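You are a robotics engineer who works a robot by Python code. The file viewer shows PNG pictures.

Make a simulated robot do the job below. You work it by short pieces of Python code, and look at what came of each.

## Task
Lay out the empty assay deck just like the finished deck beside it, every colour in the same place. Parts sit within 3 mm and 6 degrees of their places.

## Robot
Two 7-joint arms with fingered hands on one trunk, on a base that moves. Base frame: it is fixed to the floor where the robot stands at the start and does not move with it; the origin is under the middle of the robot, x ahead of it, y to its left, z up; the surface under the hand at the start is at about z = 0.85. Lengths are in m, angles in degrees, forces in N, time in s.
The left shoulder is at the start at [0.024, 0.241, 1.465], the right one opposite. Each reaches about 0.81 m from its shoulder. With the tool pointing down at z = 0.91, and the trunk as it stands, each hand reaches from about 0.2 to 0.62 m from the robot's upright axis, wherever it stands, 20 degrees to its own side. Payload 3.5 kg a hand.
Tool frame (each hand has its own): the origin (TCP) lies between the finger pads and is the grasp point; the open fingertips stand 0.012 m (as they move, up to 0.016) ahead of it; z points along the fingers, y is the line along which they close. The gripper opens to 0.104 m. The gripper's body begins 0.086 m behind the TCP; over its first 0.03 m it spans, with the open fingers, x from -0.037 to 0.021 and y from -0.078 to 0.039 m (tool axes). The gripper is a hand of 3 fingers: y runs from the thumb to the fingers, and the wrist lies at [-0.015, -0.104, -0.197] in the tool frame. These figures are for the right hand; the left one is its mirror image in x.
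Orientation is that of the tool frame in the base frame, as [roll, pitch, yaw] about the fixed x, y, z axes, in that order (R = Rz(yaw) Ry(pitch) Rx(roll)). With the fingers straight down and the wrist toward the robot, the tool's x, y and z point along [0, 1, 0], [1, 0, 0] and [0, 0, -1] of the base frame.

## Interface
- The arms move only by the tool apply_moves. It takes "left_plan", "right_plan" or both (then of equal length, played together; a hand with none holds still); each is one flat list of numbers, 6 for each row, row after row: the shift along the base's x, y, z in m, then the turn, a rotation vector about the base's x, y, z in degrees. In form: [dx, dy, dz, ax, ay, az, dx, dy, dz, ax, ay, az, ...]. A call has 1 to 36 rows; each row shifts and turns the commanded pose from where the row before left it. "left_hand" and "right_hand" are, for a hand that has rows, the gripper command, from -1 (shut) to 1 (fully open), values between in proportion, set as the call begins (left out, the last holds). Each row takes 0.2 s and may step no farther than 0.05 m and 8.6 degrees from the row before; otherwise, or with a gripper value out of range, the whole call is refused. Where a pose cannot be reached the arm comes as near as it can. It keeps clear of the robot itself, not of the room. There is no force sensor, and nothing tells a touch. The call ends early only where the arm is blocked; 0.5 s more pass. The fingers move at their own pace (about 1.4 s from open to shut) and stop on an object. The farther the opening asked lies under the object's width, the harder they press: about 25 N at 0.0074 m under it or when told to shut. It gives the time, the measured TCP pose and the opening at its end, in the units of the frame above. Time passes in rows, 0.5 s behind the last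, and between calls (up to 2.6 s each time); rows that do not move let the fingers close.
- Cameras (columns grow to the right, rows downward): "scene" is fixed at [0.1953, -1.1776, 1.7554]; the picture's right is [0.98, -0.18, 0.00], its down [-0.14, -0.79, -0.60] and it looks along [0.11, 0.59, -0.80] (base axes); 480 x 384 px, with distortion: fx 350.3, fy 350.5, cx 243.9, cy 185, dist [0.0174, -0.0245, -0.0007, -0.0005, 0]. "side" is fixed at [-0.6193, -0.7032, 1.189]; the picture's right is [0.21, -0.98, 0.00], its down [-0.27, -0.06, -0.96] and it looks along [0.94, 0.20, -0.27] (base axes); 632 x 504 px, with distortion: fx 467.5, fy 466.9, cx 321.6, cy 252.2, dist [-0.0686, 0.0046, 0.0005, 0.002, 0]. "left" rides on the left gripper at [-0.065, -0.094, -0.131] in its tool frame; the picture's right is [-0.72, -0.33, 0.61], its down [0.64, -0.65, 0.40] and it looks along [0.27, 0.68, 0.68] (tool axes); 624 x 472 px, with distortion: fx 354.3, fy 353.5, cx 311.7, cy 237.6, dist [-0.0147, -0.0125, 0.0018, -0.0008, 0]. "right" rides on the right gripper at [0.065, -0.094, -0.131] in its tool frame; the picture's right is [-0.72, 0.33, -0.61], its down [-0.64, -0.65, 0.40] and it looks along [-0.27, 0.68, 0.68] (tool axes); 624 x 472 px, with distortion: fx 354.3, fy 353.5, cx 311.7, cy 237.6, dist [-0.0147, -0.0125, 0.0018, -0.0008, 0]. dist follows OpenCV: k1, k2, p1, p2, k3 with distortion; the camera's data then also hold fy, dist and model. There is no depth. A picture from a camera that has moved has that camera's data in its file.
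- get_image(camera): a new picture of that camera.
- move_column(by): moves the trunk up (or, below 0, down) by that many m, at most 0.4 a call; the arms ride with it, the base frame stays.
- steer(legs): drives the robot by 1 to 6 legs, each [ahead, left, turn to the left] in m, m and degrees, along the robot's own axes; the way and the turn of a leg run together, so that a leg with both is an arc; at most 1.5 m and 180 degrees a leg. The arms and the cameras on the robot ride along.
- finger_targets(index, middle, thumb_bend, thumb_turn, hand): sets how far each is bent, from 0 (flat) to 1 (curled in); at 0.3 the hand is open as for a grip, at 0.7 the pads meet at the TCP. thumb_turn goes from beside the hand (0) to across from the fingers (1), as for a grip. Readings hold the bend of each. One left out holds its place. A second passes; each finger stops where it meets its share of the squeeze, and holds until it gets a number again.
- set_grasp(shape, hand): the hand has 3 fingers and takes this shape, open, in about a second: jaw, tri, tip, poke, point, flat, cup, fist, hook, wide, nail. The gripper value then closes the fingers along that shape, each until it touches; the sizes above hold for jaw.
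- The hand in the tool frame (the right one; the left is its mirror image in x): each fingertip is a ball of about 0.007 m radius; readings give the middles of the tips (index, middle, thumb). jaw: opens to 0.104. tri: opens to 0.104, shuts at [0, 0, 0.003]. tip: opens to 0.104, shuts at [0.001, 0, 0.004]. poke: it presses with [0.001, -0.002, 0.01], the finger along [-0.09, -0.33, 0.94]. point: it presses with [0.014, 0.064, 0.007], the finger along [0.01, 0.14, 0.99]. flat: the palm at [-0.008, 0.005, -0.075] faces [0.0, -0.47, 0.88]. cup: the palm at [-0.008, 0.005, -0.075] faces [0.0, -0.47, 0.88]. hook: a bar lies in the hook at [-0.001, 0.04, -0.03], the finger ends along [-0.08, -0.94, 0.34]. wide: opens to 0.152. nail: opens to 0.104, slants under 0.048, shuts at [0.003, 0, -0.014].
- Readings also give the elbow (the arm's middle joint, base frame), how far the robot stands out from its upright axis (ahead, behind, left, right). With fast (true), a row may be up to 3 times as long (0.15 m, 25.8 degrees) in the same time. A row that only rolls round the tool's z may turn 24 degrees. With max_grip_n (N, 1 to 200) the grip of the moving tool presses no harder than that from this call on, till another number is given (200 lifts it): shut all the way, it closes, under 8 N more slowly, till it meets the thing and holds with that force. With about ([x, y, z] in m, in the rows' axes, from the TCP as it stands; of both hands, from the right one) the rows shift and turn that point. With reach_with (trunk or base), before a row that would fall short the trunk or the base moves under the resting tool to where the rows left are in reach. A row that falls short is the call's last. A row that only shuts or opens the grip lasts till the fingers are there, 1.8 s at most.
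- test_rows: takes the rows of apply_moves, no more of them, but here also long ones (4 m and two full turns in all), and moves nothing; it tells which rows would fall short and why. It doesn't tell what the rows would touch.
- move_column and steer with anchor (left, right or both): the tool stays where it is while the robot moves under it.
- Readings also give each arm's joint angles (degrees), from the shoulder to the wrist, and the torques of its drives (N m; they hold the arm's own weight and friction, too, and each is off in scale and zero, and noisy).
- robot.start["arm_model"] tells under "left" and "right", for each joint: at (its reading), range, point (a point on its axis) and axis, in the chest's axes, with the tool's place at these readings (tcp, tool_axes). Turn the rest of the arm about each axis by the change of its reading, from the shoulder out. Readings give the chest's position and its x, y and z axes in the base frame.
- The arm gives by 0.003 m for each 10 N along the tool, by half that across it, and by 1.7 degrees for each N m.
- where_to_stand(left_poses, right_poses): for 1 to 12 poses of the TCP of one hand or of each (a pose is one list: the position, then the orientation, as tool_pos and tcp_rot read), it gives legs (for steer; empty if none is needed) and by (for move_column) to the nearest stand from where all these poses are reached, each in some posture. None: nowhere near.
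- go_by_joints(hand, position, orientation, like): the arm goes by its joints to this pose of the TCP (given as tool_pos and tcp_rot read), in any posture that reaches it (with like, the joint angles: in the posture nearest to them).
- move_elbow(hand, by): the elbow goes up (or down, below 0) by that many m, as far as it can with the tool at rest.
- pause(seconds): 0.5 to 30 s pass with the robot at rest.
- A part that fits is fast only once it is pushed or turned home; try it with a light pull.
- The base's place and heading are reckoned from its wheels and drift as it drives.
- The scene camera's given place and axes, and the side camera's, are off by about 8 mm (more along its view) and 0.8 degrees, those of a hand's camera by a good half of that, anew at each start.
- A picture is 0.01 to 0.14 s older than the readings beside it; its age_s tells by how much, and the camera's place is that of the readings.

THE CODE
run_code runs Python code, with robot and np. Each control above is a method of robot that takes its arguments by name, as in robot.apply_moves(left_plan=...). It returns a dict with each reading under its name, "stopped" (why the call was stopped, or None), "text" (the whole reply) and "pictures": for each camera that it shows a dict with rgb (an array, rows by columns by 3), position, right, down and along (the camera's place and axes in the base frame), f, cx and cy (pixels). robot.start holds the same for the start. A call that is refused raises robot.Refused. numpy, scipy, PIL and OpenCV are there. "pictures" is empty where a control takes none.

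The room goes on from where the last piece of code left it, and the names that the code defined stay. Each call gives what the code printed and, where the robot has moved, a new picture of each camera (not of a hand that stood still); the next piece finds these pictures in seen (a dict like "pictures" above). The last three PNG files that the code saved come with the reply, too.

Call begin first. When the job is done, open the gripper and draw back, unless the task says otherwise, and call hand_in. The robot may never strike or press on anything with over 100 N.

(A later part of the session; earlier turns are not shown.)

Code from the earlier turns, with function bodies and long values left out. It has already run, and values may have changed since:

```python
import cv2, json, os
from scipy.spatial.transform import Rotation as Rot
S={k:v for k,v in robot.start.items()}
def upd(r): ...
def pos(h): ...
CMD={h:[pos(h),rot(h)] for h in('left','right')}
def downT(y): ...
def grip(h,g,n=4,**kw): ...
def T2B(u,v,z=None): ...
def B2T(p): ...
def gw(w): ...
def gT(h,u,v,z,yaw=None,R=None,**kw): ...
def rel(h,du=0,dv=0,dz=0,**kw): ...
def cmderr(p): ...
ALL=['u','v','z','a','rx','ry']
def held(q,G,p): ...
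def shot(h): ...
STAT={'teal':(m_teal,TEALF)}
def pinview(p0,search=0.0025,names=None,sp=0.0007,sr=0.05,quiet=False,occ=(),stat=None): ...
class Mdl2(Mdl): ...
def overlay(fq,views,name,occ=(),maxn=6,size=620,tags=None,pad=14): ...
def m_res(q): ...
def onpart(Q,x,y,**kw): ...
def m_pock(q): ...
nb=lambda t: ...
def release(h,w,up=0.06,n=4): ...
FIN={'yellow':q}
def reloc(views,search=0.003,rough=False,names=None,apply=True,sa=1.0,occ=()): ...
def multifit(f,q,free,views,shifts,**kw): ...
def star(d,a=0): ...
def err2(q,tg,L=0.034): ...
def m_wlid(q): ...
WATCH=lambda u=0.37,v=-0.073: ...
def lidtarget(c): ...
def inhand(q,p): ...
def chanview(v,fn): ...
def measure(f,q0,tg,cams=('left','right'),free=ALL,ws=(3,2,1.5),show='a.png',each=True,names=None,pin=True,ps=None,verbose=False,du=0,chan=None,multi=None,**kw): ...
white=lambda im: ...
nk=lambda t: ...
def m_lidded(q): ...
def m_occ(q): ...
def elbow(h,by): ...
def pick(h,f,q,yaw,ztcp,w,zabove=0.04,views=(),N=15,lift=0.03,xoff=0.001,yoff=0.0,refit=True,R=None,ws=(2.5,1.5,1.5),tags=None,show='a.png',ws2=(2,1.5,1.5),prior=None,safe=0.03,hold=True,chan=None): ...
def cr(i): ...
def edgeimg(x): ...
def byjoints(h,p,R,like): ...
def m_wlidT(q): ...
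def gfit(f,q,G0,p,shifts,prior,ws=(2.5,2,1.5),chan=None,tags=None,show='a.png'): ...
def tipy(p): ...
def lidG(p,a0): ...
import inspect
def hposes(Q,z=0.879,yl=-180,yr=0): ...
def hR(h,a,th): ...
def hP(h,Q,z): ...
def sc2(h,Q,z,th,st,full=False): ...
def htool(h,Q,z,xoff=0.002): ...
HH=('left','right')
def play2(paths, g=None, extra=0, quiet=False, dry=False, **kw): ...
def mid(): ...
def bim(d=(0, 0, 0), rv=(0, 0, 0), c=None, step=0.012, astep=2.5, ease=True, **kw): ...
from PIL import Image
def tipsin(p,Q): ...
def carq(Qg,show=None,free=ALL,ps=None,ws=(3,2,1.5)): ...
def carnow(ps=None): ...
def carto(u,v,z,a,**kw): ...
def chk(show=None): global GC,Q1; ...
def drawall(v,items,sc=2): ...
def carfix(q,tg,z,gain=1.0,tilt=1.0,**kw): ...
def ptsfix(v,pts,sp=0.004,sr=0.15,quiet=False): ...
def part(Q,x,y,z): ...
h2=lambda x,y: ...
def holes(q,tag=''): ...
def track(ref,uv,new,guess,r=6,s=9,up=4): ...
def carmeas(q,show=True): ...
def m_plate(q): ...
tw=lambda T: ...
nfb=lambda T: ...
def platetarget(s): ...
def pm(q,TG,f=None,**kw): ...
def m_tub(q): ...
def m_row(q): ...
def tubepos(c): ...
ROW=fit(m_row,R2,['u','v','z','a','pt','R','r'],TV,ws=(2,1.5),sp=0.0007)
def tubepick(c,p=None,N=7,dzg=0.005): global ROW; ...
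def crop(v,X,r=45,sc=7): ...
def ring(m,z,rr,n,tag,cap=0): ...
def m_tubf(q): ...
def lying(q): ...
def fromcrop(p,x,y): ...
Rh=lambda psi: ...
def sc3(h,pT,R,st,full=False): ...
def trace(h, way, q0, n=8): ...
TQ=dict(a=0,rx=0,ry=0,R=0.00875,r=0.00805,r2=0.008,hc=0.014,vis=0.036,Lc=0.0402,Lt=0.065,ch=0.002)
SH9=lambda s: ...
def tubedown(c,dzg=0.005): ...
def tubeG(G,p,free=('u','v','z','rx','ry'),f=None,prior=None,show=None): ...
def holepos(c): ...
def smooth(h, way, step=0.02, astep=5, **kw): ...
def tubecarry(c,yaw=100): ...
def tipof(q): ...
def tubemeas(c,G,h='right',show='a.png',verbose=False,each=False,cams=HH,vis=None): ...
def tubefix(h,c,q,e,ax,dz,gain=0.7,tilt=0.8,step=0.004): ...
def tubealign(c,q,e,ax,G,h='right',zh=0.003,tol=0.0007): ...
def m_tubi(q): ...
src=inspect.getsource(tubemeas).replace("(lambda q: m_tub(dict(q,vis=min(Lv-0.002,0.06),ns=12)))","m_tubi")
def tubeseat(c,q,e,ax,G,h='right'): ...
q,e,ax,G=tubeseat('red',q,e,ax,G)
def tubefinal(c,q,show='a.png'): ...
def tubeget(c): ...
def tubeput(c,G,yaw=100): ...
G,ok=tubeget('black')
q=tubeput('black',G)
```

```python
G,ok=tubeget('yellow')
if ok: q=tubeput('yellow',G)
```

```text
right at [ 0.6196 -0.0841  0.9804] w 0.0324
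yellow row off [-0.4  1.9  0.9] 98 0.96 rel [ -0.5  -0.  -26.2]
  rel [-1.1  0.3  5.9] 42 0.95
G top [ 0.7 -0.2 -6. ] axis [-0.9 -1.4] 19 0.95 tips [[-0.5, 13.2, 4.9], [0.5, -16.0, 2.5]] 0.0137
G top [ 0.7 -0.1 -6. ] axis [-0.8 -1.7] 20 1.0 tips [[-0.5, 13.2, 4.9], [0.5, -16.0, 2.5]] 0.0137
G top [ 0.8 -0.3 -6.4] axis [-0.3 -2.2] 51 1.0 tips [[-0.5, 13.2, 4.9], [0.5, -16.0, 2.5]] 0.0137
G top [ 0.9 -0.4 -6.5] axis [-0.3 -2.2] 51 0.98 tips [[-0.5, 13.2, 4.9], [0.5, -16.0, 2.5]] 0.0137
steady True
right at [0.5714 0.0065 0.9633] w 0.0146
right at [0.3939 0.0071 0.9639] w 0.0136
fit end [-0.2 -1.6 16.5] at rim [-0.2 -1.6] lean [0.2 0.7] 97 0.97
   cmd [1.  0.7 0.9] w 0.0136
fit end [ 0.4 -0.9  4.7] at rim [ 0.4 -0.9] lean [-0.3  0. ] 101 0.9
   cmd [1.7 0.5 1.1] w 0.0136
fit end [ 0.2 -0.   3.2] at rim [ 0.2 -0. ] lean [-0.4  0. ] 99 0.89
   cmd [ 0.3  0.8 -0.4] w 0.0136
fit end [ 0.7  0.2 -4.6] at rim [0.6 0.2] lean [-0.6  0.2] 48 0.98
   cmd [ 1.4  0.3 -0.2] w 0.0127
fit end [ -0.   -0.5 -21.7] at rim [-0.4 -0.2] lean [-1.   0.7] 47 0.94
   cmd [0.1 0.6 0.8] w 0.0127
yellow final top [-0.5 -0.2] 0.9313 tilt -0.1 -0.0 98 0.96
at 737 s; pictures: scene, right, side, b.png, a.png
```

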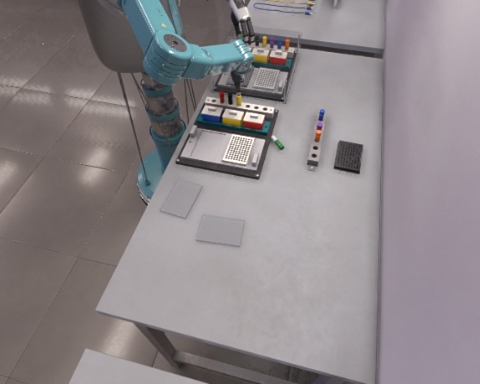

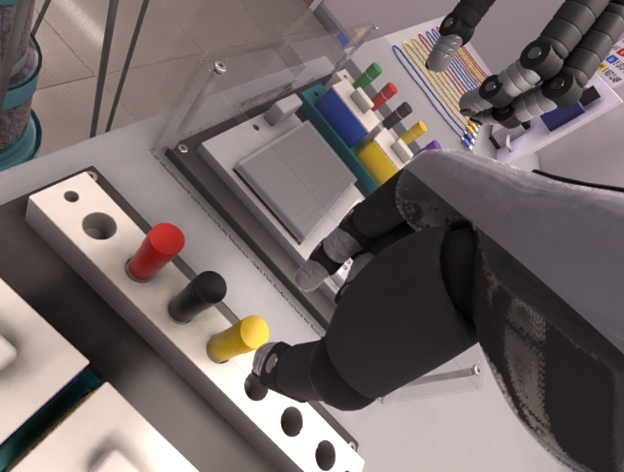

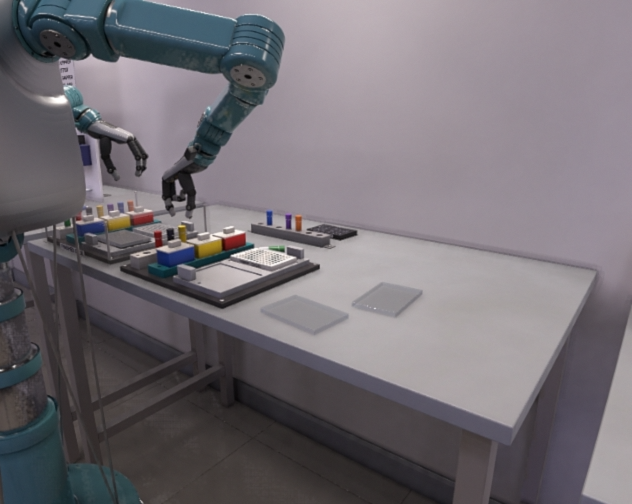

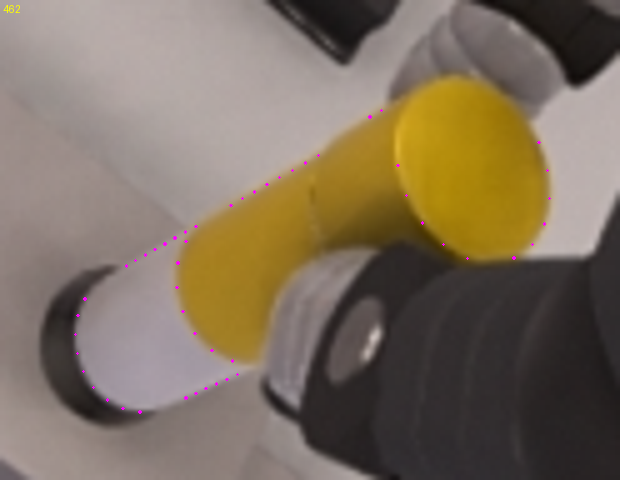

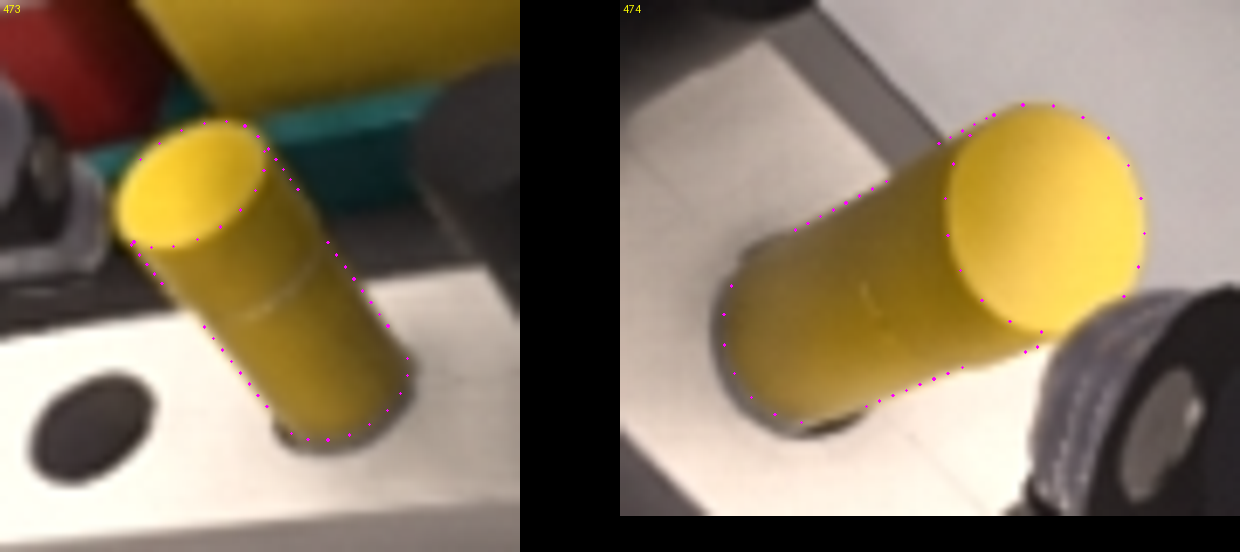

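```python
G,ok=tubeget('purple')
if ok: q=tubeput('purple',G)
```

```text
right at [ 0.6223 -0.0294  0.9819] w 0.0326
purple row off [-0.  -0.4  0.7] 62 0.97 rel [ -0.8  -0.5 -27.1]
  rel [ 0.2 -1.1  4.8] 41 0.98
  rel [-1.1  0.5  6.3] 41 0.9
G top [ 1.4  0.8 -6.3] axis [-0.5 -1.7] 22 0.95 tips [[0.6, 13.7, 4.4], [-0.6, -15.0, 3.6]] 0.013
G top [ 3.4  0.7 -6.1] axis [-1.9 -2.2] 26 0.96 tips [[0.8, 13.0, 3.7], [-0.6, -15.0, 3.6]] 0.0131
Traceback (most recent call last):
  File "code166", line 1, in <module>
    G,ok=tubeget('purple')
         ~~~~~~~^^^^^^^^^^
  File "code163", line 7, in tubeget
    assert 0.0095<S['right_grip_width']<0.017 and abs(G[0][0])<0.0032
           ^^^^^^^^^^^^^^^^^^^^^^^^^^^^^^^^^^^^^^^^^^^^^^^^^^^^^^^^^^
AssertionError
at 750 s; pictures: scene, right, side
```

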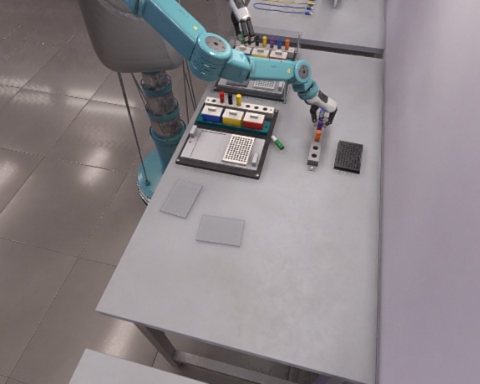

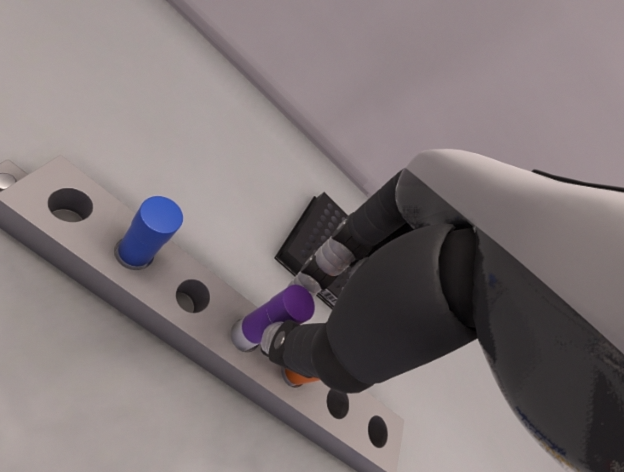

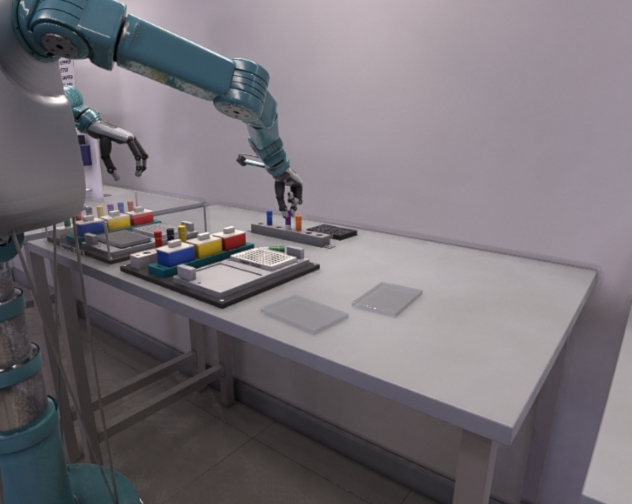

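```python
rel('right',dz=-0.0095,step=0.004,quiet=True); grip('right',gw(0.034),5); rel('right',dz=0.03,step=0.01,quiet=True)
src=inspect.getsource(tubedown).replace("tR.apply([0.5*xc,0,0])","tR.apply([-0.0005,0,0])").replace("dv=d[1],dz=d[2]-dzg","dv=d[1]+0.0005,dz=d[2]-dzg").replace("abs(d[1])<0.0006","abs(d[1])<0.0005"); exec(src)
def tubeget(c,go=True):
    p=B2T(CMD['right'][0]); X=tubepos(c)
    if go: smooth('right',[(T2B(p[0],p[1],0.972),CMD['right'][1]),(T2B(max(p[0],0.53),0.0,0.98),downT(80)),(T2B(0.62,0.5*X[1],0.98),downT(20))],step=0.035,astep=7)
    for k in range(3):
        q,p2=tubedown(c); G=inhand(q,p2)
        grip('right',gw(0.012),7,max_grip_n=5); G=tubeG(G,shot('right'))
        rel('right',dz=0.010,step=0.004,quiet=True); upd(robot.pause(seconds=3)); G=tubeG(G,shot('right'))
        if 0.0095<S['right_grip_width']<0.017 and -0.002<G[0][0]<0.0016: break
        print('off centre: again'); rel('right',dz=-0.0095,step=0.004,quiet=True); grip('right',gw(0.034),5); rel('right',dz=0.03,step=0.01,quiet=True)
    else: return G,False
    rel('right',dz=0.020,step=0.005,quiet=True); upd(robot.pause(seconds=1.5)); G1=tubeG(G,shot('right'),f=m_tubf)
    upd(robot.pause(seconds=3)); G=tubeG(G1,shot('right'),f=m_tubf,show='b.png')
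    ROW['gone']=tuple(ROW['gone'])+(c,)
    ok=abs(G[0][0]-G1[0][0])<0.0006 and abs(G[0][0])<0.0024 and S['right_grip_width']>0.0095
    print('steady',ok); return G,ok
G,ok=tubeget('purple',False)
if ok: q=tubeput('purple',G)
```

```text
purple row off [-2.  -1.3  0.3] 60 0.8 rel [ -1.6  -1.2 -25.8]
  rel [-0.3  0.2  6. ] 39 0.97
G top [ 0.5  0.3 -5.9] axis [-0.6  0.1] 22 0.95 tips [[0.9, 14.5, 3.9], [-0.4, -14.8, 3.1]] 0.0134
G top [ 0.6  0.3 -5.7] axis [-0.8 -0.4] 22 0.91 tips [[0.9, 14.5, 3.9], [-0.4, -14.8, 3.1]] 0.0136
G top [ 0.8  0.7 -6. ] axis [-0.4 -2.3] 56 0.95 tips [[0.9, 14.5, 3.9], [-0.4, -14.8, 3.1]] 0.0146
G top [ 0.8  0.7 -6.1] axis [-0.4 -2.3] 55 0.96 tips [[0.9, 14.5, 3.9], [-0.4, -14.8, 3.1]] 0.0146
steady True
right at [0.5691 0.0063 0.964 ] w 0.0116
right at [0.4267 0.0089 0.9619] w 0.0116
fit end [ 1.6 -0.5 17.3] at rim [ 1.6 -0.5] lean [-1.8  2.3] 38 0.71
   cmd [ 1.2  2.6 -0.1] w 0.0116
Traceback (most recent call last):
  File "code167", line 19, in <module>
    if ok: q=tubeput('purple',G)
             ~~~~~~~^^^^^^^^^^^^
  File "code163", line 14, in tubeput
    tubecarry(c,yaw); q,e,ax,G=tubemeas(c,G); assert q['_in']>0.7 and q['_n']>50
                                                     ^^^^^^^^^^^^^^^^^^^^^^^^^^^
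AssertionError
at 777 s; pictures: scene, right, side, b.png, a.png
```

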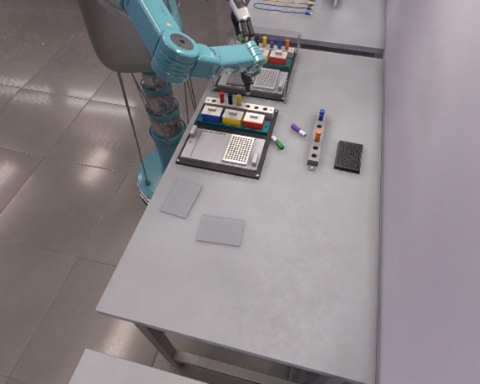

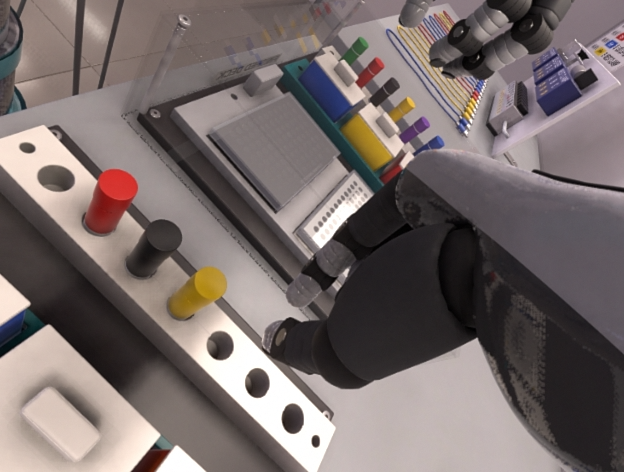

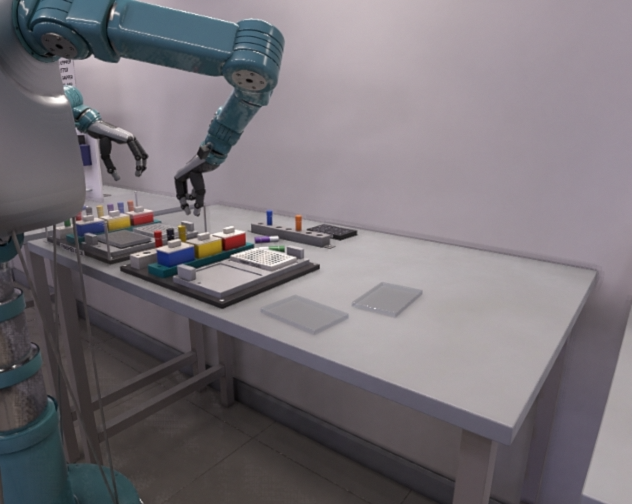

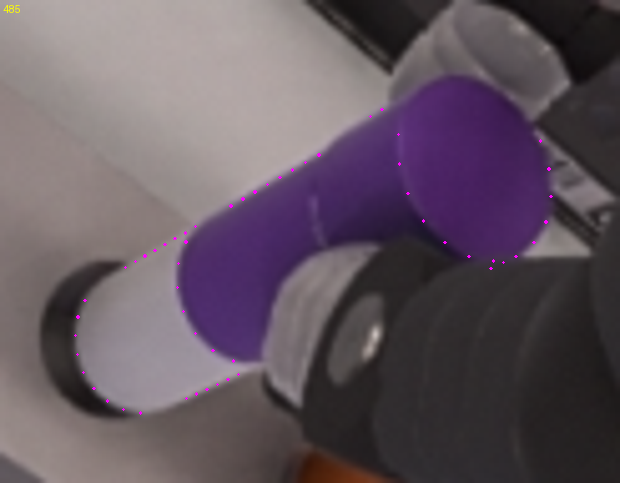

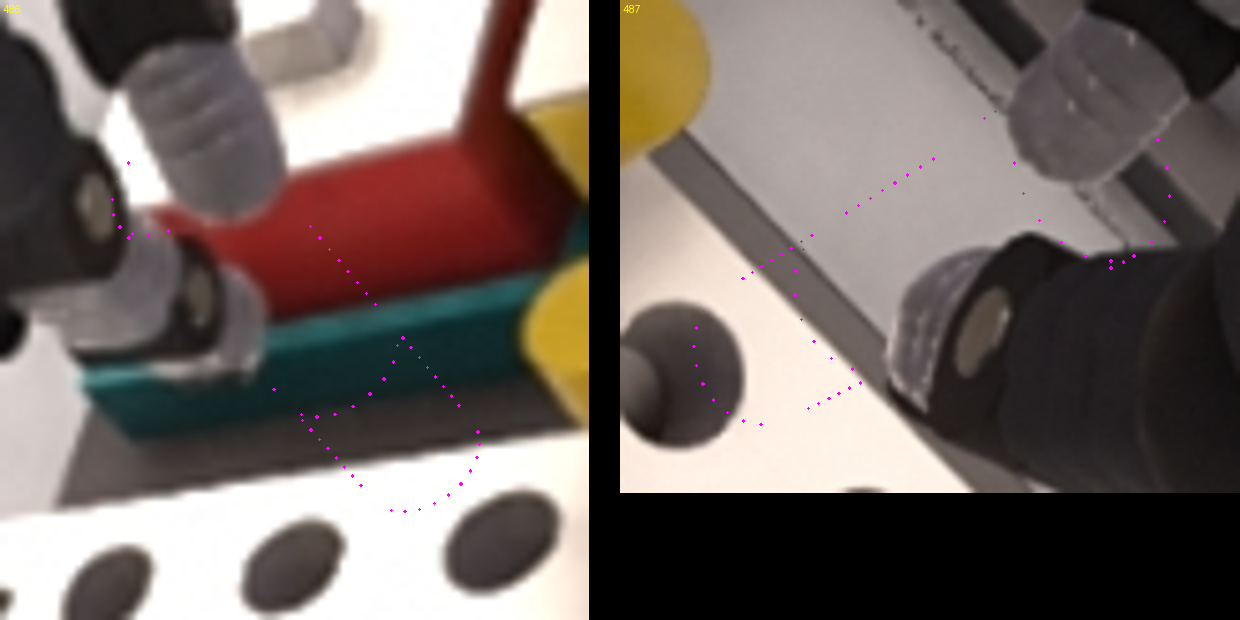

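```python
grip('right',gw(0.034),4)
smooth('right',[(T2B(0.427,0.007,0.975),downT(100)),(T2B(0.53,0.0,0.98),downT(80)),(T2B(0.62,-0.10,0.98),downT(20))],step=0.035,astep=7)
pP=shot('right')
r=upd(robot.set_grasp(shape='tri',hand='right')); grip('right',gw(0.034),4)
def stress(G,n=4,f=None):
    P0=CMD['right'][0].copy()
    for i in range(n):
        rows=[0,0,0.005,0,0,8, 0,0,-0.005,0,0,8, 0,0,0.005,0,0,-8, 0,0,-0.005,0,0,-8, 0,0,0.005,0,0,-8, 0,0,-0.005,0,0,8]*2
        upd(robot.apply_moves(right_plan=rows)); p=shot('right'); G=tubeG(G,p,f=f,prior=dict(rx=3,ry=3,z=0.002,u=0.003,v=0.003)); print('      mid',np.round(p['tips'][1]*1000,1))
    return G
q,p2=tubedown('blue'); G=inhand(q,p2)
grip('right',gw(0.0085),7,max_grip_n=5); p=shot('right'); G=tubeG(G,p); print('      mid',np.round(p['tips'][1]*1000,1))
rel('right',dz=0.008,step=0.004,quiet=True); pa=shot('right'); G=tubeG(G,pa,f=m_tubi)
G=stress(G,6,m_tubi); pb=shot('right')
Image.fromarray(np.hstack([cv2.resize(q['rgb'][240:380,210:360],None,fx=4,fy=4,interpolation=cv2.INTER_CUBIC) for q in(pa,pb)])).save('a.png')
```

```text
right at [ 0.6213 -0.1001  0.9805] w 0.0337
blue row off [-0.8  0.2  0.9] 57 1.0 rel [ -1.6  -2.4 -25.4]
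  rel [-2.5  0.4  4.9] 40 0.95
  rel [ 0.1 -0.7  4.9] 39 1.0
  rel [0.  0.2 4.6] 40 1.0
G top [-0.4  2.5 -4.7] axis [-0.7 -0.9] 13 1.0 tips [[9.2, 11.0, 3.0], [0.4, -13.3, 2.5]] 0.0119
      mid [-7.8 12.2  4.1]
G top [-0.2  1.9 -5. ] axis [ 0.5 -2.1] 22 1.0 tips [[9.2, 11.0, 3.0], [0.4, -13.3, 2.5]] 0.0119
G top [ 0.3  1.6 -5.6] axis [-0.1 -1.9] 22 1.0 tips [[9.2, 11.0, 3.0], [0.4, -13.3, 2.5]] 0.0119
      mid [-7.8 12.2  4.1]
G top [-0.1  1.6 -4.6] axis [ 0.5 -1.1] 22 1.0 tips [[9.2, 11.0, 3.0], [0.4, -13.3, 2.5]] 0.0114
      mid [-9.4 11.7  3.9]
G top [-0.2  0.9 -4.1] axis [-0.1 -0.2] 22 0.95 tips [[8.6, 11.0, 3.9], [-1.3, -14.4, 3.3]] 0.0093
      mid [-8.1 11.8  3.2]
G top [-0.4  2.5 -3. ] axis [-0.8 -1.4] 22 0.95 tips [[8.6, 12.0, 4.2], [0.2, -14.0, 3.1]] 0.0109
      mid [-9.1 10.6  2.9]
G top [-0.5  2.4 -3.3] axis [-0.4 -2.3] 23 0.96 tips [[8.6, 12.0, 4.2], [0.2, -14.0, 3.1]] 0.0115
      mid [-8.8 11.9  2.9]
G top [-0.5  2.3 -3.3] axis [ 0.3 -2.3] 23 0.91 tips [[8.6, 12.0, 4.2], [0.2, -14.0, 3.1]] 0.0115
      mid [-8.8 11.9  2.9]
at 811 s; pictures: scene, right, side, a.png
```

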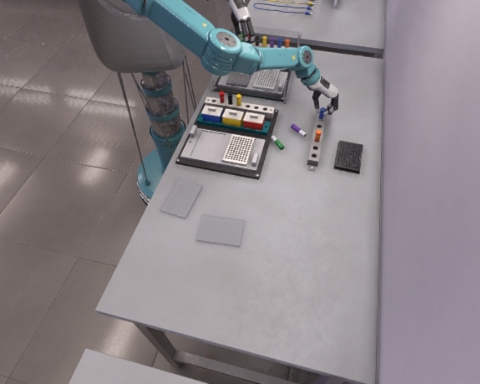

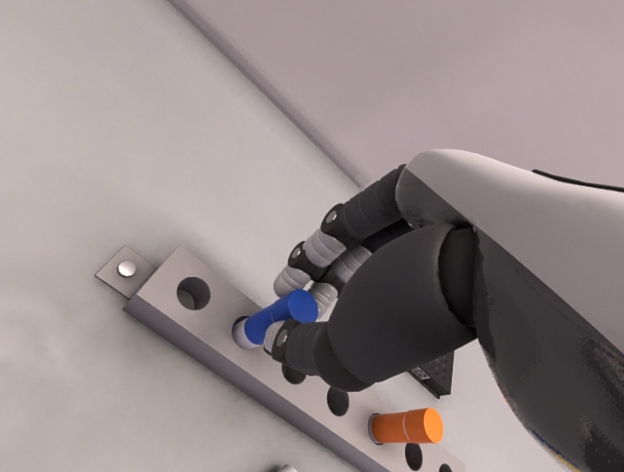

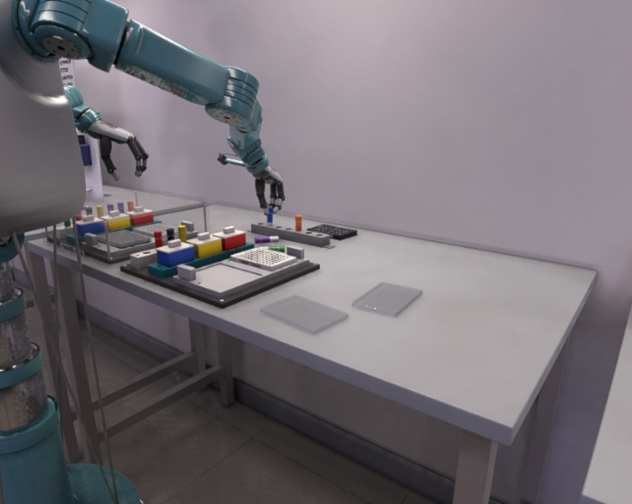

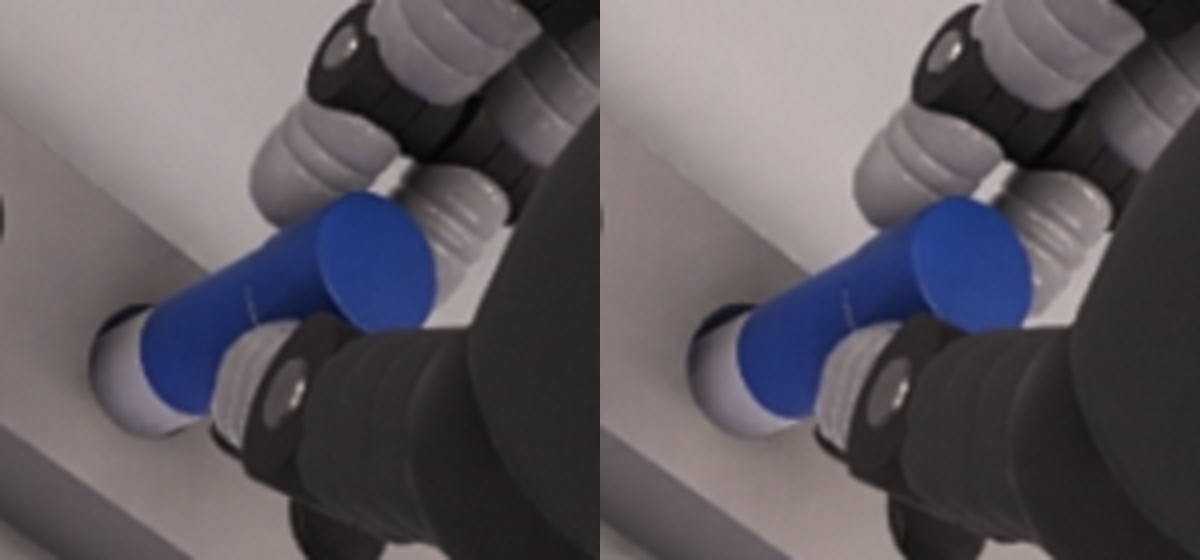

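```python
rel('right',dz=-0.006,step=0.003,quiet=True); grip('right',gw(0.034),5); rel('right',dz=0.03,step=0.01,quiet=True)
q,p2=tubedown('blue',dzg=0.005); G=inhand(q,p2)
grip('right',gw(0.0080),7,max_grip_n=14); p=shot('right'); G=tubeG(G,p); print('      mid',np.round(p['tips'][1]*1000,1))
rel('right',dz=0.008,step=0.004,quiet=True); pa=shot('right'); G=tubeG(G,pa,f=m_tubi)
G=stress(G,6,m_tubi); pb=shot('right')
Image.fromarray(np.hstack([cv2.resize(q['rgb'][240:380,210:360],None,fx=4,fy=4,interpolation=cv2.INTER_CUBIC) for q in(pa,pb)])).save('a.png')
```

```text
blue row off [ 0.3 -2.6 -0.5] 59 1.0 rel [ -0.8  -3.4 -27.2]
  rel [-0.1 -0.8  3.8] 39 0.92
  rel [-0.4  0.2  4.2] 40 0.95
G top [ 1.9 -0.7 -4.3] axis [ 0. -0.] 8 0.88 tips [[8.3, 12.2, 4.1], [0.5, -13.4, 1.6]] 0.0131
      mid [-8.9 11.3  2.4]
G top [ 1.6  1.9 -4.3] axis [-0.3 -0.7] 17 0.94 tips [[9.5, 13.2, 4.1], [1.0, -12.7, 2.1]] 0.013
G top [ 1.3  3.8 -3.4] axis [-0.7 -3.5] 20 1.0 tips [[9.5, 13.2, 4.1], [1.0, -12.7, 2.1]] 0.0122
      mid [-8.4 11.2  3.2]
G top [-0.   4.9 -3.7] axis [ 0.2 -5.2] 21 1.0 tips [[8.2, 13.1, 3.5], [-0.4, -12.2, 2.6]] 0.0126
      mid [-8.4 11.2  3.2]
G top [-0.1  3.8 -5. ] axis [ 1.3 -4.3] 25 0.96 tips [[8.2, 13.1, 3.5], [-1.5, -12.5, 1.5]] 0.013
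      mid [-9.5 11.1  1.9]
G top [ 0.2  3.8 -4.9] axis [ 0.6 -5.4] 24 0.96 tips [[8.2, 13.1, 3.5], [-0.2, -12.6, 2.0]] 0.0131
      mid [-9.5 11.1  1.9]
G top [ 0.2  3.5 -5. ] axis [ 0.7 -4.1] 23 1.0 tips [[8.2, 11.9, 3.2], [-0.2, -12.6, 2.0]] 0.0133
      mid [-9.5 11.1  1.9]
G top [ 0.9  3.2 -5.4] axis [ 0.4 -4.1] 25 0.96 tips [[9.0, 12.7, 4.3], [-0.2, -12.6, 2.0]] 0.0132
      mid [-9.5 11.1  1.9]
at 839 s; pictures: scene, side, a.png
```

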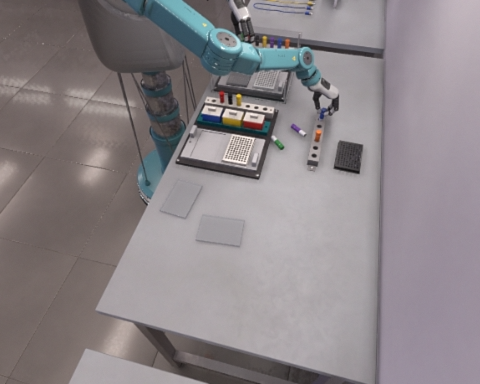

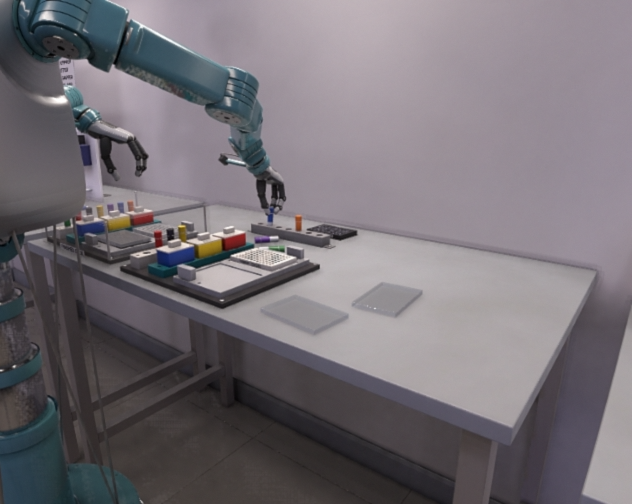

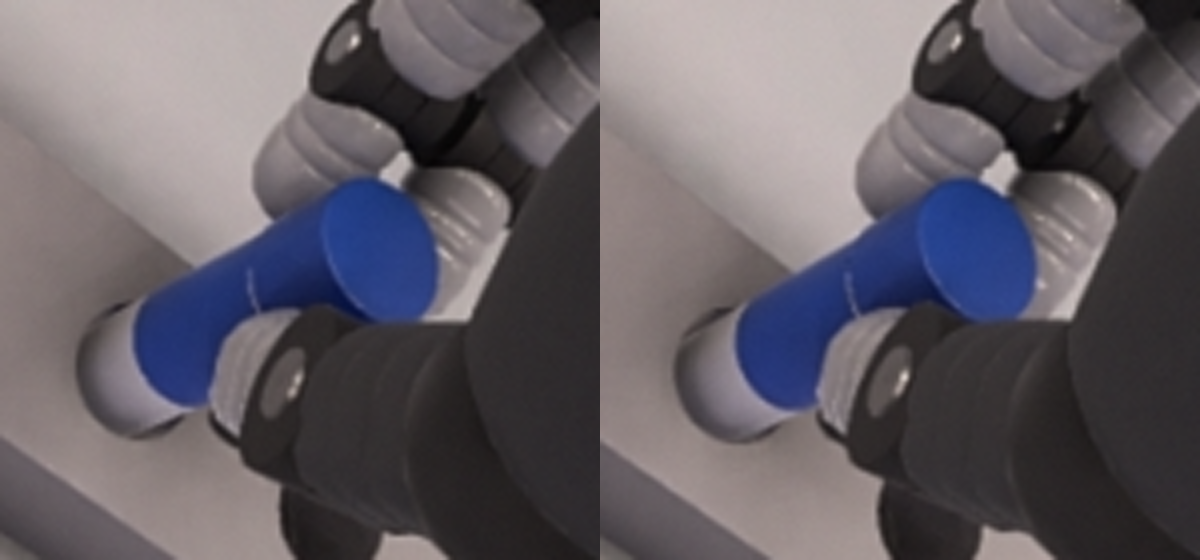

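```python
rel('right',dz=-0.0075,step=0.003,quiet=True); grip('right',gw(0.034),5); rel('right',dz=0.04,step=0.01,quiet=True)
r=gT('right',0.699,-0.06,0.96,0,quiet=True); r=gT('right',0.699,-0.06,0.943,0,quiet=True)
def st(): print(round(S['time_s'],1),np.round(B2T(pos('right')),3),S['right_joint angles'],np.round(B2T(np.array(S['right_elbow'])),3),np.round(S['chest position'],3))
st()
for u,v,z,y in[(0.699,-0.06,0.963,0),(0.681,-0.06,0.963,0),(0.663,-0.06,0.963,0),(0.645,-0.06,0.963,0),(0.632,-0.049,0.963,10),(0.62,-0.038,0.963,20),(0.607,-0.027,0.963,30),(0.595,-0.015,0.963,40),(0.57,0.007,0.963,60)]:
    r=gT('right',u,v,z,y,quiet=True,step=0.02,astep=5); st()
```

```text
844.8 [ 0.701 -0.06   0.946] [62.4, 55.6, -79.7, 72.8, 44.5, -46.5, 60.0] [ 0.384 -0.232  1.24 ] [0.045 0.107 1.335]
845.6 [ 0.701 -0.06   0.966] [65.2, 57.2, -81.1, 75.6, 45.8, -48.5, 60.2] [ 0.386 -0.238  1.254] [0.045 0.108 1.336]
846.1 [ 0.682 -0.06   0.967] [63.8, 60.0, -80.9, 81.9, 43.0, -50.3, 64.3] [ 0.377 -0.247  1.255] [0.045 0.107 1.337]
846.8 [ 0.665 -0.06   0.965] [62.4, 62.3, -80.7, 87.1, 40.6, -51.7, 67.8] [ 0.367 -0.26   1.254] [0.044 0.106 1.336]
847.4 [ 0.647 -0.057  0.966] [61.2, 64.2, -80.6, 92.2, 38.3, -53.5, 71.2] [ 0.364 -0.265  1.256] [0.044 0.106 1.336]
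848.3 [ 0.632 -0.048  0.966] [60.8, 66.3, -81.3, 94.9, 40.4, -47.8, 62.7] [ 0.358 -0.276  1.259] [0.044 0.106 1.336]
849.1 [ 0.621 -0.037  0.966] [61.2, 67.7, -82.4, 96.1, 44.7, -42.0, 52.1] [ 0.353 -0.281  1.264] [0.044 0.106 1.336]
850.2 [ 0.609 -0.026  0.965] [62.0, 68.7, -83.9, 96.5, 52.1, -36.8, 39.1] [ 0.352 -0.284  1.268] [0.044 0.106 1.336]
850.9 [ 0.595 -0.014  0.965] [63.3, 68.7, -85.6, 96.5, 60.9, -33.3, 24.2] [ 0.354 -0.285  1.268] [0.044 0.106 1.336]
852.3 [0.571 0.008 0.964] [67.1, 67.9, -90.1, 94.7, 85.9, -30.2, -12.2] [ 0.358 -0.281  1.276] [0.046 0.107 1.336]
at 852 s; pictures: scene, right, side
```

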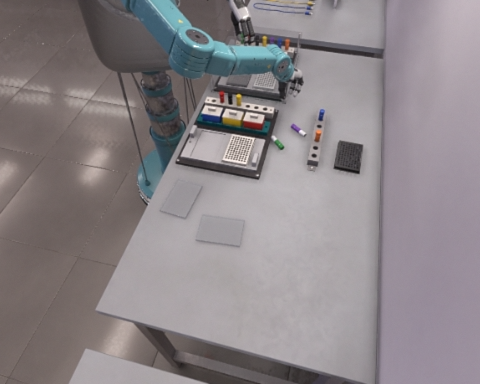

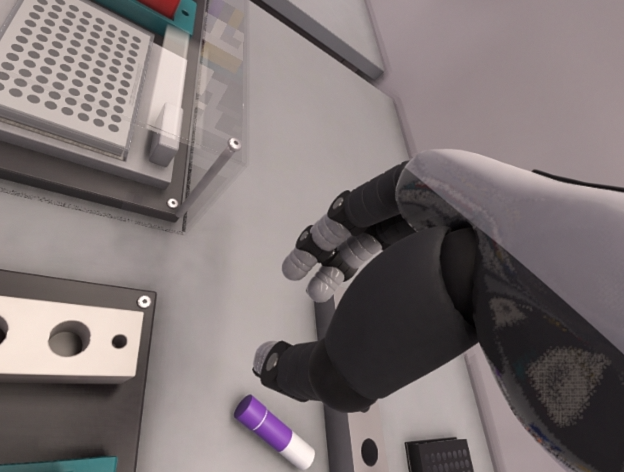

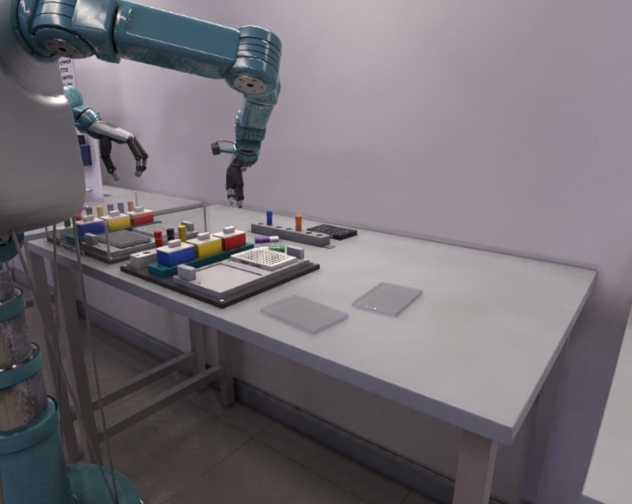

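```python
r=gT('right',0.64,0.01,0.98,10,quiet=True)
q,p2=tubedown('blue',dzg=0.014); G=inhand(q,p2)
grip('right',gw(0.0065),7,max_grip_n=16); p=shot('right'); G=tubeG(G,p); print('      mid',np.round(p['tips'][1]*1000,1))
rel('right',dz=0.010,step=0.004,quiet=True); upd(robot.pause(seconds=2)); pa=shot('right'); G=tubeG(G,pa,f=m_tubi)
rel('right',dz=0.015,step=0.004,quiet=True); upd(robot.pause(seconds=2)); pb=shot('right'); G=tubeG(G,pb,f=m_tubf,prior=dict(rx=5,ry=5,z=0.002,u=0.003,v=0.003))
for i in range(4):
    upd(robot.apply_moves(right_plan=[0,0,0.004,0,0,8, 0,0,-0.004,0,0,8, 0,0,0.004,0,0,-8, 0,0,-0.004,0,0,-8, 0,0,0.004,0,0,-8, 0,0,-0.004,0,0,8]*2)); pc=shot('right'); G=tubeG(G,pc,f=m_tubf,prior=dict(rx=5,ry=5,z=0.002,u=0.003,v=0.003),show='b.png'); print('      mid',np.round(pc['tips'][1]*1000,1))
Image.fromarray(np.hstack([cv2.resize(q['rgb'][240:380,210:360],None,fx=4,fy=4,interpolation=cv2.INTER_CUBIC) for q in(pa,pb,pc)])).save('a.png')
```

```text
blue row off [ 0.4 -1.9 -0.3] 58 0.88 rel [ -1.6  -2.5 -27.9]
  rel [-1.  -0.1 14.3] 32 1.0
G top [  1.9  -0.7 -14.3] axis [-1.8 -1. ] 8 1.0 tips [[8.3, 11.8, 3.6], [0.4, -12.8, 2.5]] 0.0109
      mid [-8.9  9.6  2.8]
G top [  2.9  -1.2 -14.2] axis [-3.4 -2. ] 12 0.92 tips [[9.2, 9.9, 4.0], [-1.1, -11.4, 2.2]] 0.0104
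G top [  2.7  -2.5 -10.7] axis [-2.2  0.4] 34 0.91 tips [[9.2, 9.9, 4.0], [0.6, -11.7, 1.5]] 0.0103
G top [  3.2  -3.1 -11.2] axis [-3.   0.8] 35 0.97 tips [[9.2, 9.9, 4.0], [0.6, -11.7, 1.5]] 0.0112
      mid [-8.9  9.6  2.8]
G top [  3.1  -2.5 -10.2] axis [-2.9 -0.2] 37 0.84 tips [[9.2, 9.9, 4.0], [0.4, -11.5, 2.1]] 0.0093
      mid [-8.9  9.6  2.8]
G top [  2.9  -2.  -10.2] axis [-2.6 -0.4] 35 0.91 tips [[9.2, 9.9, 4.0], [0.4, -11.5, 2.1]] 0.0106
      mid [-8.9  9.6  2.8]
G top [  2.8  -2.3 -10.1] axis [-2.8 -0.6] 33 0.88 tips [[9.2, 9.9, 4.0], [0.5, -12.4, 1.4]] 0.0101
      mid [-8.9  9.6  2.8]
at 878 s; pictures: scene, right, side, b.png, a.png
```

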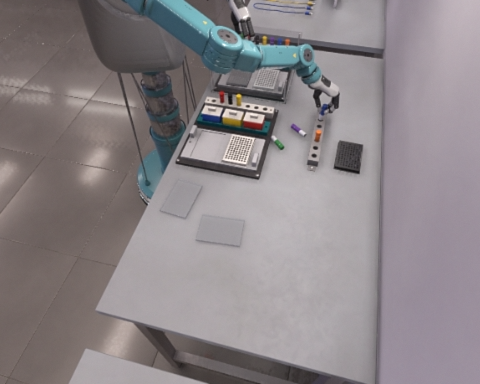

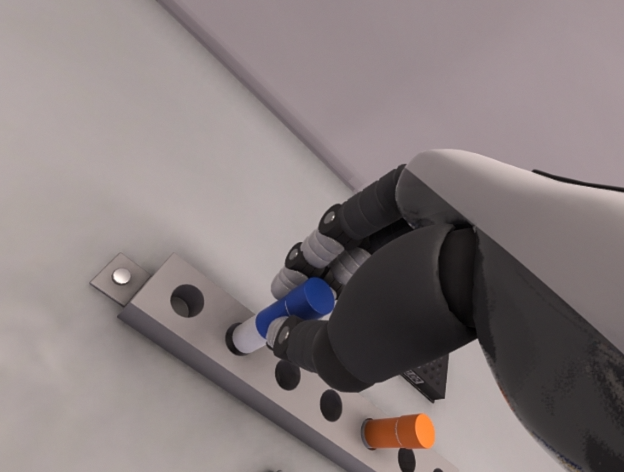

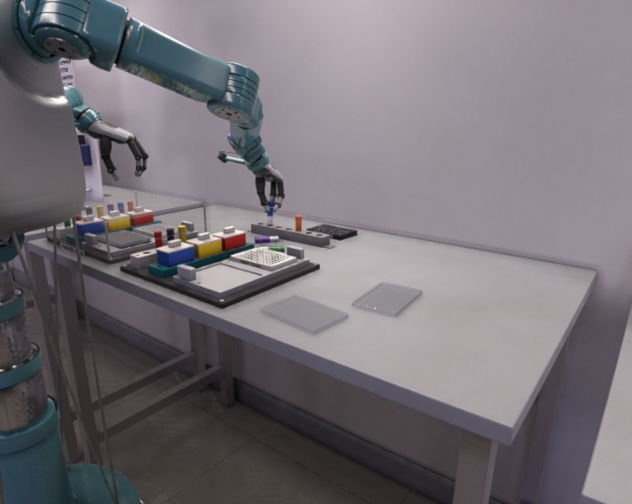

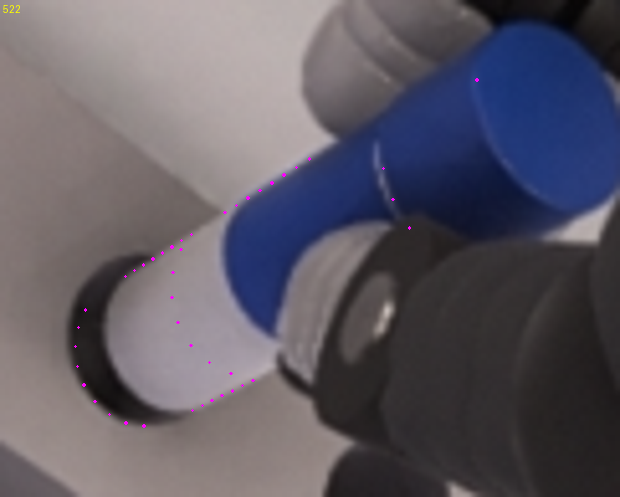

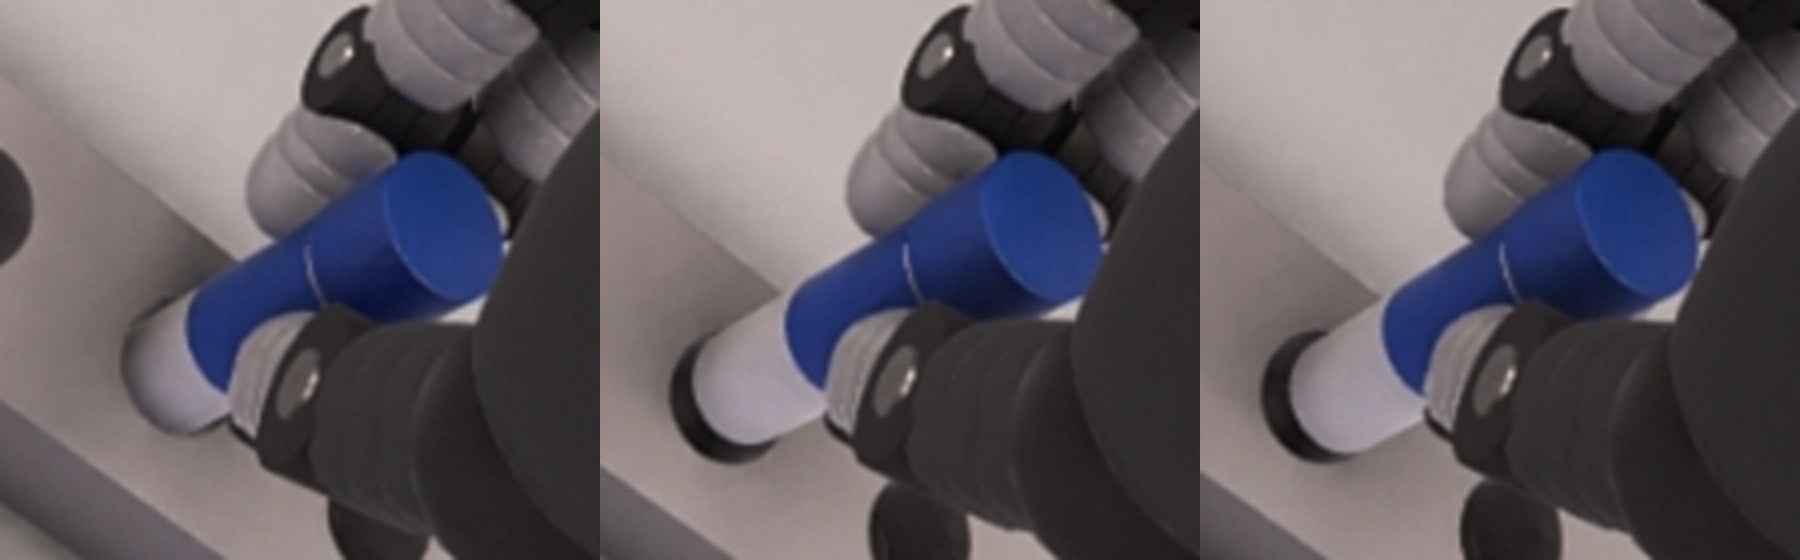

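```python
def tmask(p):
    if p['cam']!='right': return p
    m=np.zeros((472,624),np.uint8); cv2.fillPoly(m,[np.array([(260,340),(266,322),(280,313),(298,313),(326,318),(334,292),(380,240),(624,150),(624,472),(300,400),(260,365)],np.int32)],255)
    return dict(p,mask=m)
def tubeG2(G,p,f=None,show=None,wide=False):
    q=held(TQ,G,p); v=tmask(p)
    sh=[dict(s,z=z) for s in SH9(0.0015) for z in(-0.002,0,0.002)] if wide else SH9(0.001)
    q=multifit(f or m_tubf,q,['u','v','z','rx','ry'],[v],sh,ws=(2.5,1.5,1.5),prior=dict(rx=4,ry=4,z=0.0015,u=0.003,v=0.003),sp=0.0001)
    if show: overlay([(f or m_tubf,q)],[v],show)
    G=inhand(q,p); ax=G[1].apply([0,0,-1]); print('G top',np.round(G[0]*1000,1),'axis',np.round(np.degrees(ax[:2]),1),q['_n'],round(q['_in'],2),S[p['cam']+'_grip_width']); return G,q
G0=(np.array([0.0,0.001,-0.0145]),Rot.from_euler('x',180,degrees=True))
for p in(pb,pc): G,q=tubeG2(G0,p,show='b.png',wide=True)
```

```text
G top [  0.2   2.9 -16.8] axis [ 0.1 -4.1] 54 0.94 0.0101
G top [  0.5   3.2 -16.5] axis [-0.5 -5.5] 54 0.96 0.0101
at 878 s; pictures: b.png
```

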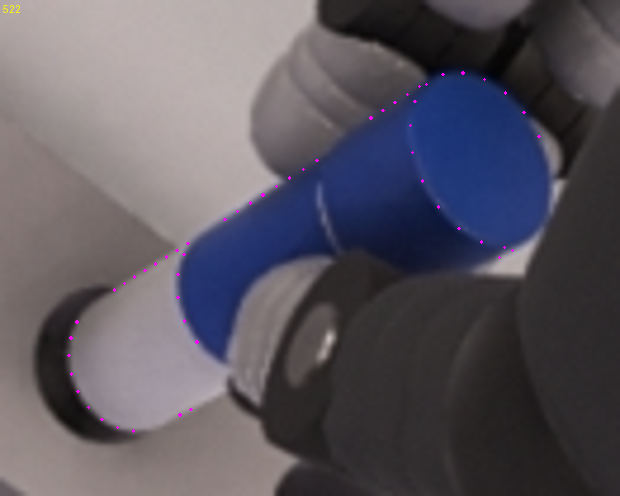

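```python
def tubemeas(c,G,h='right',show='a.png',verbose=False,each=False,cams=HH,zs=(0,),msk=None):
    H=holepos(c); ps={k:shot(k) for k in cams}; q0=held(TQ,G,ps[h])
    V=[pinview(p,quiet=not verbose) for p in ps.values()]; V=[(msk or tmask)(v) if v['cam']==h else v for v in V]
    zb=tipof(q0)[0][2]; f=m_tubf if zb>0.889 else m_tubi
    kw=dict(ws=(2.5,1.5,1.5),prior=dict(rx=3,ry=3,z=0.0012,u=0.003,v=0.003),sp=0.0003); sh=[dict(s,z=z) for s in SH9(0.001) for z in zs]
    def rep(q,tag):
        b,ax=tipof(q); e=b-H; em=(b+ax*(H[2]-b[2])/ax[2]-H) if b[2]<H[2] else e
        print(tag,'end',np.round(e*1000,1),'at rim',np.round(em[:2]*1000,1),'lean',np.round(np.degrees(ax[:2]),1),q['_n'],round(q['_in'],2),end=' '); return e,ax
    if each:
        for v in V: rep(multifit(f,q0,['u','v','z','rx','ry'],[v],sh,**kw),'  '+v['cam']); print()
    q=multifit(f,q0,['u','v','z','rx','ry'],V,sh,**kw); e,ax=rep(q,'fit'); print('cmd',cmderr(ps[h])[0],'w',S[h+'_grip_width'])
    if show: overlay([(f,q)],[dict(v,position=v['position']+q['_e'][k]) for k,v in enumerate(V)],show)
    G=inhand({k:v for k,v in q.items() if k!='_e'},ps[h])
    return q,e,ax,G
def tubecarry(c,G,yaw=95):
    H=holepos(c); p=B2T(CMD['right'][0]); z=0.902+0.065+G[0][2]
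    smooth('right',[(T2B(p[0],p[1],z),downT(0)),(T2B(0.655,p[1],z),downT(0)),(T2B(0.58,H[1],z),downT(55))],step=0.012,astep=3.5)
    G,q=tubeG2(G,shot('right')); assert q['_n']>40 and q['_in']>0.8
    smooth('right',[(T2B(max(H[0],0.50)+0.02,H[1],z),downT(yaw)),(T2B(H[0],H[1],z),downT(yaw))],step=0.012,astep=3.5)
    G,q=tubeG2(G,shot('right')); assert q['_n']>40 and q['_in']>0.8
    return G
ROW['gone']=tuple(ROW['gone'])+('blue',)
G=tubecarry('blue',G)
q,e,ax,G=tubemeas('blue',G)
q,e,ax,G=tubealign('blue',q,e,ax,G)
```

```text
right at [0.5804 0.0077 0.9506] w 0.0101
G top [ -0.2   2.4 -16.3] axis [ 0.1 -3.6] 52 0.9 0.0101
right at [0.4601 0.0084 0.952 ] w 0.0101
G top [ -0.5   2.6 -16.2] axis [ 0.5 -3.8] 54 0.94 0.0101
fit end [ 1.7 -0.  14.8] at rim [ 1.7 -0. ] lean [0.1 3.6] 89 0.92 cmd [1.4 1.6 1.2] w 0.0101
fit end [ 0.9 -0.2  5.3] at rim [ 0.9 -0.2] lean [-0.1  0.8] 86 0.93 cmd [2.3 2.5 1.1] w 0.0101
fit end [ 0.2 -0.5  3.5] at rim [ 0.2 -0.5] lean [0.3 1.1] 86 0.95 cmd [1.6 1.8 1.4] w 0.01
at 889 s; pictures: scene, right, side, a.png
```

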